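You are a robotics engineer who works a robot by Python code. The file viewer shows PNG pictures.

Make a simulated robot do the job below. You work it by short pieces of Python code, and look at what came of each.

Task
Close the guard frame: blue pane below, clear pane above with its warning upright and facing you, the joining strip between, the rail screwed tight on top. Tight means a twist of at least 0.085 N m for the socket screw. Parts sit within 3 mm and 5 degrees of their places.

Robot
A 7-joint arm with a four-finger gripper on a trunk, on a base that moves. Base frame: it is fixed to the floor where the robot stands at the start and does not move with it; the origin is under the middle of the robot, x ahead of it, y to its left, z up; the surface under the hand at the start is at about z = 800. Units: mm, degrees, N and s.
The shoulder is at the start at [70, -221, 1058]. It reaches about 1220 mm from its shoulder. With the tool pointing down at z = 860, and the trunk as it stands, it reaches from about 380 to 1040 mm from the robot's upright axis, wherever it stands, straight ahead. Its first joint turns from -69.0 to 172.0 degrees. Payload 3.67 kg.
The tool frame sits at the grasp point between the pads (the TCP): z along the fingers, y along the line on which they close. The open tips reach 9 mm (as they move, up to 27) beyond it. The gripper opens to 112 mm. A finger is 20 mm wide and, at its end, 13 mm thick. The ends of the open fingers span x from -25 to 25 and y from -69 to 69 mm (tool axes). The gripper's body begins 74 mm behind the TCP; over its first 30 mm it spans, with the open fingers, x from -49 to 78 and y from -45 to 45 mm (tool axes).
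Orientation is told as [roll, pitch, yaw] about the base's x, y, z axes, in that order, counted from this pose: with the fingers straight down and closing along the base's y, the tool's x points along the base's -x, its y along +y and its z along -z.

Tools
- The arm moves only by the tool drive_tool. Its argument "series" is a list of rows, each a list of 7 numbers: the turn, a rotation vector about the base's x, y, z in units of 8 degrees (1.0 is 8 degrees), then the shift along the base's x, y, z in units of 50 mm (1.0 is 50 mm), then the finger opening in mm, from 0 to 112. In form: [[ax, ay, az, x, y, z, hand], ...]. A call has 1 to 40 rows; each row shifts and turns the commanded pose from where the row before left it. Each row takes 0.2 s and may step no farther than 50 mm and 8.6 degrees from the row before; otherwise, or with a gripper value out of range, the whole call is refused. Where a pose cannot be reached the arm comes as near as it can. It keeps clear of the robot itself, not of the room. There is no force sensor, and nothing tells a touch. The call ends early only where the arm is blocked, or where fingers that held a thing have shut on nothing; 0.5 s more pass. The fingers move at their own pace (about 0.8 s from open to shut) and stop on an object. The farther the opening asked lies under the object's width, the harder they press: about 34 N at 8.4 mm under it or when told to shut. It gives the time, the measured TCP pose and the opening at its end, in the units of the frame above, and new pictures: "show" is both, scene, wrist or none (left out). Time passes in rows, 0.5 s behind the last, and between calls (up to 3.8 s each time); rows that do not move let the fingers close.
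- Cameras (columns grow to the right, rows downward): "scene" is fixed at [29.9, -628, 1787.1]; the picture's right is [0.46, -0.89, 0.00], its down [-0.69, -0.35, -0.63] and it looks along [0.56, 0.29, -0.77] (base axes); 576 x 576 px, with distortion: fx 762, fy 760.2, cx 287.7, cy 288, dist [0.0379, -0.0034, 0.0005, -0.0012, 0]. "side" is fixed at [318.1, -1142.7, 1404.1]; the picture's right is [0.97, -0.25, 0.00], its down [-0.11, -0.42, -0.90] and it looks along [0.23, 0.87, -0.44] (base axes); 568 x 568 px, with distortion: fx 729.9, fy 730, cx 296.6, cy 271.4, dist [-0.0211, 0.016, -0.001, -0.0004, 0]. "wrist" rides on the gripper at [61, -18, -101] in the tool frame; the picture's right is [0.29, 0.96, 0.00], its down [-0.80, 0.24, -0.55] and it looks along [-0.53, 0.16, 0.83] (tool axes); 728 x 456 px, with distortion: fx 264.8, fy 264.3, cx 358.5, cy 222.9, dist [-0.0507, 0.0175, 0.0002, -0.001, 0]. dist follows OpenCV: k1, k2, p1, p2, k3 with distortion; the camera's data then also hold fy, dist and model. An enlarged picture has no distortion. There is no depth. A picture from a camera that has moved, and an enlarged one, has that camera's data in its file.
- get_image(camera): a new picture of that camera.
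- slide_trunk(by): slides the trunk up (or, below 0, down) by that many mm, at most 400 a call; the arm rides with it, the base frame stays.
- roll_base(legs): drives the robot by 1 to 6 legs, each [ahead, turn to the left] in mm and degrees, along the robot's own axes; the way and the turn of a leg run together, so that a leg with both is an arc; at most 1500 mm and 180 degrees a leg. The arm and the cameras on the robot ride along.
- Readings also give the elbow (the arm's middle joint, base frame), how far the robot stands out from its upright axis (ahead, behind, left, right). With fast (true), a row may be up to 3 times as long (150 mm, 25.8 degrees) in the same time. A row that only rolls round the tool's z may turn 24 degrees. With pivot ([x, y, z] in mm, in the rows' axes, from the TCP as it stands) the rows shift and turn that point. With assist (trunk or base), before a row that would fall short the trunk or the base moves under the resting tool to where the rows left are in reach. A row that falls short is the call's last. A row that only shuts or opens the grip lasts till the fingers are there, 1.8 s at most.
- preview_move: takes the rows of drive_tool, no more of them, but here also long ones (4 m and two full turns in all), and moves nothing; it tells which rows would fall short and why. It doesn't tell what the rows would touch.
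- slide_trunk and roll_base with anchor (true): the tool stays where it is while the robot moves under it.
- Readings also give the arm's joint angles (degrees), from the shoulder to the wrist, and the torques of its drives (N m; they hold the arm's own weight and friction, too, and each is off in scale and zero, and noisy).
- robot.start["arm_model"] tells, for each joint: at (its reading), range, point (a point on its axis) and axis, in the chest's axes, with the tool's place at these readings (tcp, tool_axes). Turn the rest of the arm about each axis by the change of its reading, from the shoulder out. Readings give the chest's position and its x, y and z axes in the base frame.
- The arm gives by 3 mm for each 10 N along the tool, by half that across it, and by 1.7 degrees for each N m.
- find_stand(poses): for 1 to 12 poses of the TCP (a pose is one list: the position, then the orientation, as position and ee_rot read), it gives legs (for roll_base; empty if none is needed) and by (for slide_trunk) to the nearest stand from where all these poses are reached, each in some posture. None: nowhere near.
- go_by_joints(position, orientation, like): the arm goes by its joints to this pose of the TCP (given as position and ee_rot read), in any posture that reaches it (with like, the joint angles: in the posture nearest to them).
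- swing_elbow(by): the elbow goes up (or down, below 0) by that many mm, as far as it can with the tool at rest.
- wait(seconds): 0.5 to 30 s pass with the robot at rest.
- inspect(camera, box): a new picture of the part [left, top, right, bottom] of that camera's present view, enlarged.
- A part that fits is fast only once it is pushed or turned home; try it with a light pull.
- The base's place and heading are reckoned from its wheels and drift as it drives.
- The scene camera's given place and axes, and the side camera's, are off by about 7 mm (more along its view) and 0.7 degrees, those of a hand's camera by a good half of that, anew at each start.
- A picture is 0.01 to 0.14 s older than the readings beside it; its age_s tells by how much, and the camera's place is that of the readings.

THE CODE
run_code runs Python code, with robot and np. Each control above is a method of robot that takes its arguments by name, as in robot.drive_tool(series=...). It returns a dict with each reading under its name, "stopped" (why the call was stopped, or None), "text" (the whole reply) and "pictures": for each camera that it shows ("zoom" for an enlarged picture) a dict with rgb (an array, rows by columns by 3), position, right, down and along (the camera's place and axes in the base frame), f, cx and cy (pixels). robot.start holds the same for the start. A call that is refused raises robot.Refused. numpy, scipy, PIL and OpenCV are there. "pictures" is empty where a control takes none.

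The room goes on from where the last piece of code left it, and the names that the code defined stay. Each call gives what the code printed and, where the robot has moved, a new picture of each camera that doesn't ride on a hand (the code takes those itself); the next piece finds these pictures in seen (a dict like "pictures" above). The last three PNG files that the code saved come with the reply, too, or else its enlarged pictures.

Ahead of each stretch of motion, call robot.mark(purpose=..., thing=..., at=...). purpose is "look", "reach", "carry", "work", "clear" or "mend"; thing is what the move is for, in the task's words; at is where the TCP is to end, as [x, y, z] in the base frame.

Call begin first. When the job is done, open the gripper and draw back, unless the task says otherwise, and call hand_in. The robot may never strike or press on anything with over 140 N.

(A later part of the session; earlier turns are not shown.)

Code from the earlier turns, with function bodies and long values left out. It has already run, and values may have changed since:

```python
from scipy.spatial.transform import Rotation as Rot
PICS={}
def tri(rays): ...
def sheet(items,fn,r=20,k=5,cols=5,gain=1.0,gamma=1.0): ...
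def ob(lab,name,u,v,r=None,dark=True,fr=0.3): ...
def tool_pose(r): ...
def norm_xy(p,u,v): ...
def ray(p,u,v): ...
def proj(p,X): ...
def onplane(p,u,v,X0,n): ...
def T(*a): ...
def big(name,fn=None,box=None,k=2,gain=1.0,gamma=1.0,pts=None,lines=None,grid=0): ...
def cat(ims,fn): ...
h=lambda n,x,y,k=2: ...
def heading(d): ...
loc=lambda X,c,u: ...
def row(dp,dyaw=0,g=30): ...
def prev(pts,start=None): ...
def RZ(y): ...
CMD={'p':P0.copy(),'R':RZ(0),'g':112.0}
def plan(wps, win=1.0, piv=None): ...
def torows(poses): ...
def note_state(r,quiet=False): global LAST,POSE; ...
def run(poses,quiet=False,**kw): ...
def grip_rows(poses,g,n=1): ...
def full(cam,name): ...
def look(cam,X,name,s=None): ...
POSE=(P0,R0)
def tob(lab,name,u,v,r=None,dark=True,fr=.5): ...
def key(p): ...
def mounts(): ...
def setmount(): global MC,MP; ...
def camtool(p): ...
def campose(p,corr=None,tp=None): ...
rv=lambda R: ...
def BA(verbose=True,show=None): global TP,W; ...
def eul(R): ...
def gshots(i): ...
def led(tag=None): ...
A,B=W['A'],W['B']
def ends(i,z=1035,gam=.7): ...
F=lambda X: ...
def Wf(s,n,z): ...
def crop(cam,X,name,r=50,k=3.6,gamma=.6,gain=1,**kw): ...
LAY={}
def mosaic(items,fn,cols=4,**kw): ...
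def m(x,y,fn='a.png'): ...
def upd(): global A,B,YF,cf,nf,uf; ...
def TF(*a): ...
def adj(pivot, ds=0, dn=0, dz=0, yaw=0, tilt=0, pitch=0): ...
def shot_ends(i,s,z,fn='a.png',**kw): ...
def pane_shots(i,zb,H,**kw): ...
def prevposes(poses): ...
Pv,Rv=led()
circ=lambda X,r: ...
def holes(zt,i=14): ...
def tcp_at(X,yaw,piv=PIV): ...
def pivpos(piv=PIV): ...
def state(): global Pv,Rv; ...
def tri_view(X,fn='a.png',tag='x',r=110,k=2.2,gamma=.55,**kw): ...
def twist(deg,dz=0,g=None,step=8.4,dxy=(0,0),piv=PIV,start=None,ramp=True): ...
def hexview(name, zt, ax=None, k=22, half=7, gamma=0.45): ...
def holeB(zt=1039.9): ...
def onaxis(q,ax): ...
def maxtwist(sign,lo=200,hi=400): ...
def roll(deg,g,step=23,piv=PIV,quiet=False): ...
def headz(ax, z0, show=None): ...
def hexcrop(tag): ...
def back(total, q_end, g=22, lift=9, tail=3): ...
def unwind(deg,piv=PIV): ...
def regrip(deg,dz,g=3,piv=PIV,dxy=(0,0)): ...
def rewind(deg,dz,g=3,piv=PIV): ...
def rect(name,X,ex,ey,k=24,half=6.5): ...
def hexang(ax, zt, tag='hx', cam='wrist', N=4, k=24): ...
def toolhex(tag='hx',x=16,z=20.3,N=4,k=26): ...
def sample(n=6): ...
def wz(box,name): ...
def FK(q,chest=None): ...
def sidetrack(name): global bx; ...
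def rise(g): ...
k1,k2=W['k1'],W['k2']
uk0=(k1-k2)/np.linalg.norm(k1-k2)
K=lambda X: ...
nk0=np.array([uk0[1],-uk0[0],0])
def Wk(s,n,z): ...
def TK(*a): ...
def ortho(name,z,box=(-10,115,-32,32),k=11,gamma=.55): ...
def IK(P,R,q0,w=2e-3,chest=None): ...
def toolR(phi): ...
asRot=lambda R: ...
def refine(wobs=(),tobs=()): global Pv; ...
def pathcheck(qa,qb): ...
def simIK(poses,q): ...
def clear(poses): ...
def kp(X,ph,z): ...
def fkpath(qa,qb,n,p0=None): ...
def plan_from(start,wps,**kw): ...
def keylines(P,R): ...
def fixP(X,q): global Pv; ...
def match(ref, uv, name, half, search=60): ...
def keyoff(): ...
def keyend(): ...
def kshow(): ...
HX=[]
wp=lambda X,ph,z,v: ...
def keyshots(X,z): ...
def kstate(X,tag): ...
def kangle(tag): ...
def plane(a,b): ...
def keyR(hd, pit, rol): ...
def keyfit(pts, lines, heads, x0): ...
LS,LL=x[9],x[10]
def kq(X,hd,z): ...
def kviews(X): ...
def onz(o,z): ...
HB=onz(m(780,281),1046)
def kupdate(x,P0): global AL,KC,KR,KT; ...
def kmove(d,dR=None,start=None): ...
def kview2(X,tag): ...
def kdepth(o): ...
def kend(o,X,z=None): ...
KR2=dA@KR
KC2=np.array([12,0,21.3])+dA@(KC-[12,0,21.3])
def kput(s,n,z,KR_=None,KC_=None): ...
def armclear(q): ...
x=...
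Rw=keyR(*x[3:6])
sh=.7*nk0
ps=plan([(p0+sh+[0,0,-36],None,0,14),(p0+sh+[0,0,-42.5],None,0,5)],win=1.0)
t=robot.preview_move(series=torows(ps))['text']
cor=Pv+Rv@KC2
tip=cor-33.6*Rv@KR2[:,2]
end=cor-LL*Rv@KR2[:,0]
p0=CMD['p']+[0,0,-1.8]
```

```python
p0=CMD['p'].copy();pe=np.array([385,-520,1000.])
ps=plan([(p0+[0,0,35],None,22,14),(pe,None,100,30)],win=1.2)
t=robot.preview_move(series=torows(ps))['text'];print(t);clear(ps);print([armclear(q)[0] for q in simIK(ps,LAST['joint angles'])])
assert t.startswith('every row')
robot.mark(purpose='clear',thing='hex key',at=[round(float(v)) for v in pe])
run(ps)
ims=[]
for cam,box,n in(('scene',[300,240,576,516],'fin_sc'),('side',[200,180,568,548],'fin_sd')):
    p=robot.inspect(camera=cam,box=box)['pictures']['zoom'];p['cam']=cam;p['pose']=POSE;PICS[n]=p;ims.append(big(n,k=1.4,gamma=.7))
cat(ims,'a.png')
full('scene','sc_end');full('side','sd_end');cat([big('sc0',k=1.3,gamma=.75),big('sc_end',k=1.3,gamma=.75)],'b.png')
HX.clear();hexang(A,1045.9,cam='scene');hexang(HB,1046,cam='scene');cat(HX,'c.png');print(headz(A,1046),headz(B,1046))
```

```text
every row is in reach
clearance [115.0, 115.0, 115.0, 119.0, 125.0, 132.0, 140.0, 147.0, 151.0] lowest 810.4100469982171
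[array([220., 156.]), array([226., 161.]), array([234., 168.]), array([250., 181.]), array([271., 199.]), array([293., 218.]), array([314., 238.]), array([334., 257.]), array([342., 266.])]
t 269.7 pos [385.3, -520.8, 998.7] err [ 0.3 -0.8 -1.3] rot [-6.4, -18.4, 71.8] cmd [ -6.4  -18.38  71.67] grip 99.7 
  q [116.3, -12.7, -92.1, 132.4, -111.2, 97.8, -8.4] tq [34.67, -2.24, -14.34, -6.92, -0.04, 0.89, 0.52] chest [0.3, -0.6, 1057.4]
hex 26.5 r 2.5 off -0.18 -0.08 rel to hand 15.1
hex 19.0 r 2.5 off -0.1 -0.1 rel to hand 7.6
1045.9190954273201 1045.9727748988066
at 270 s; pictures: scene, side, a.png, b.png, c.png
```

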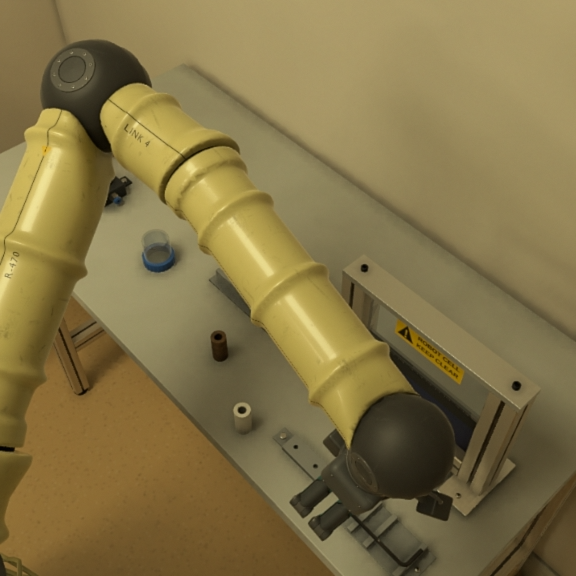

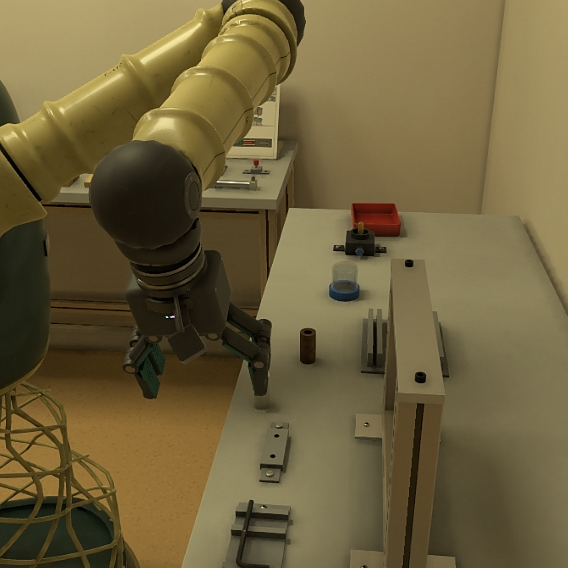

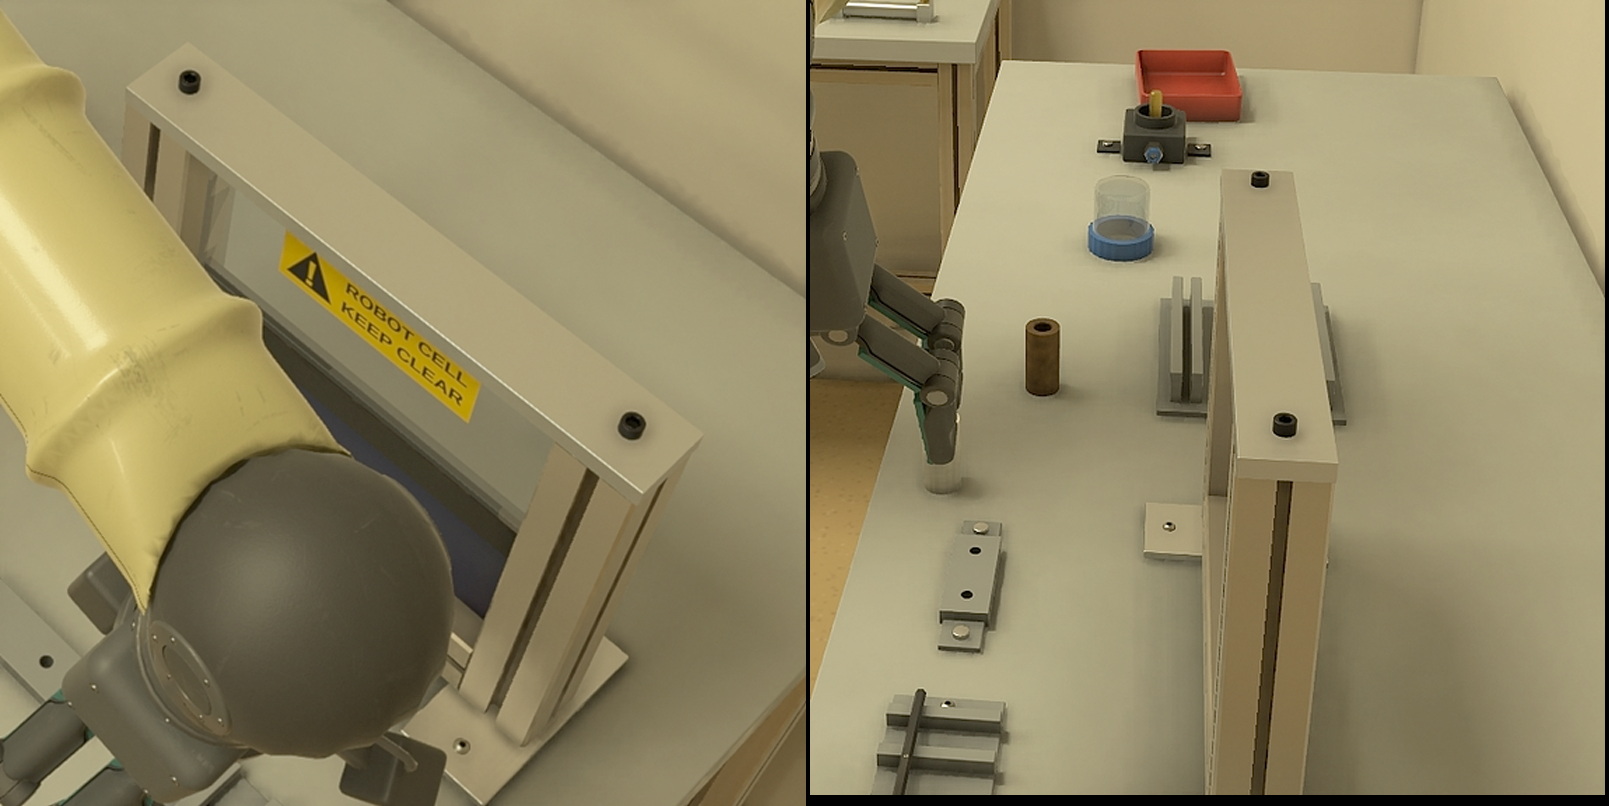

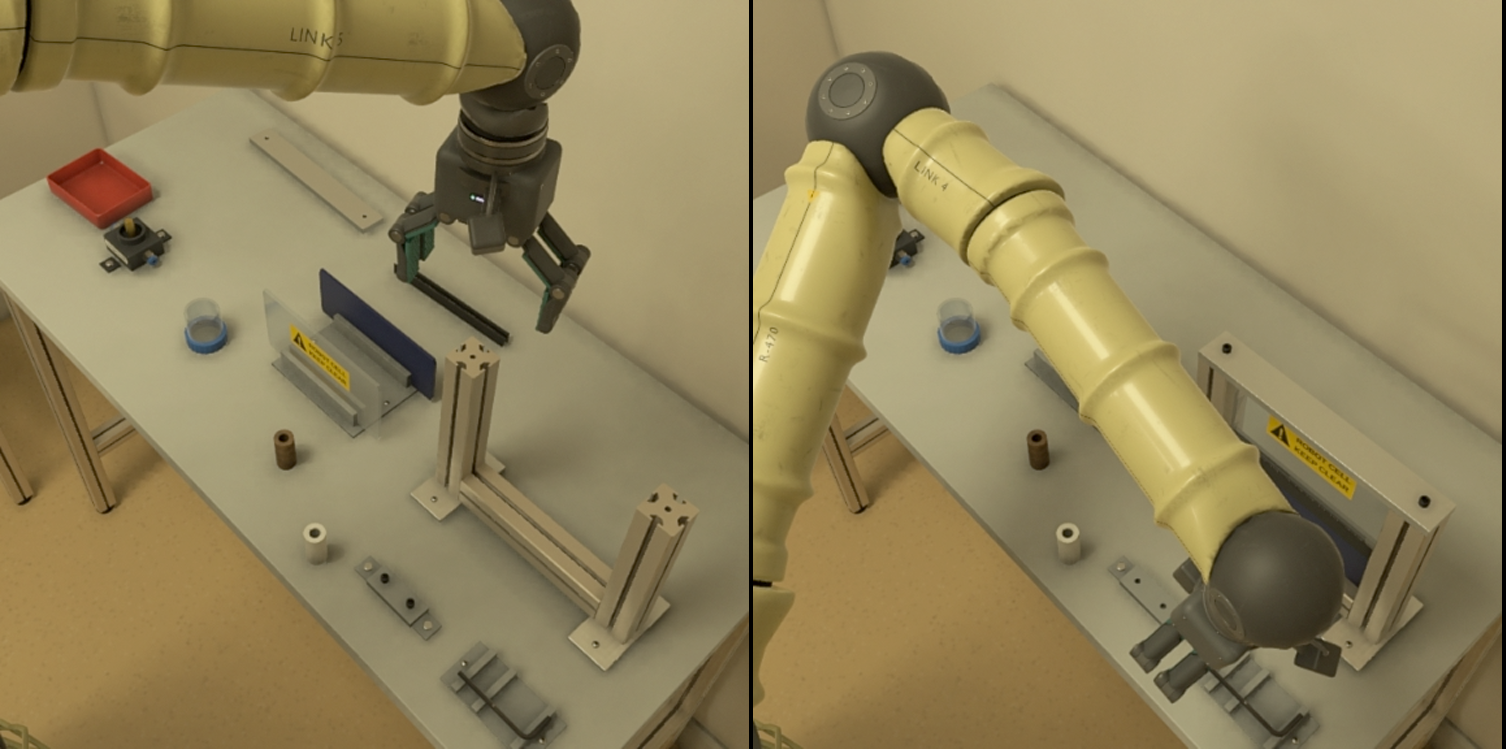

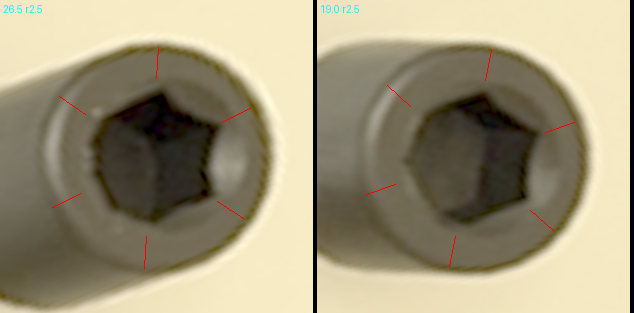

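Request:
hand_in()

```text
Handed in.
```

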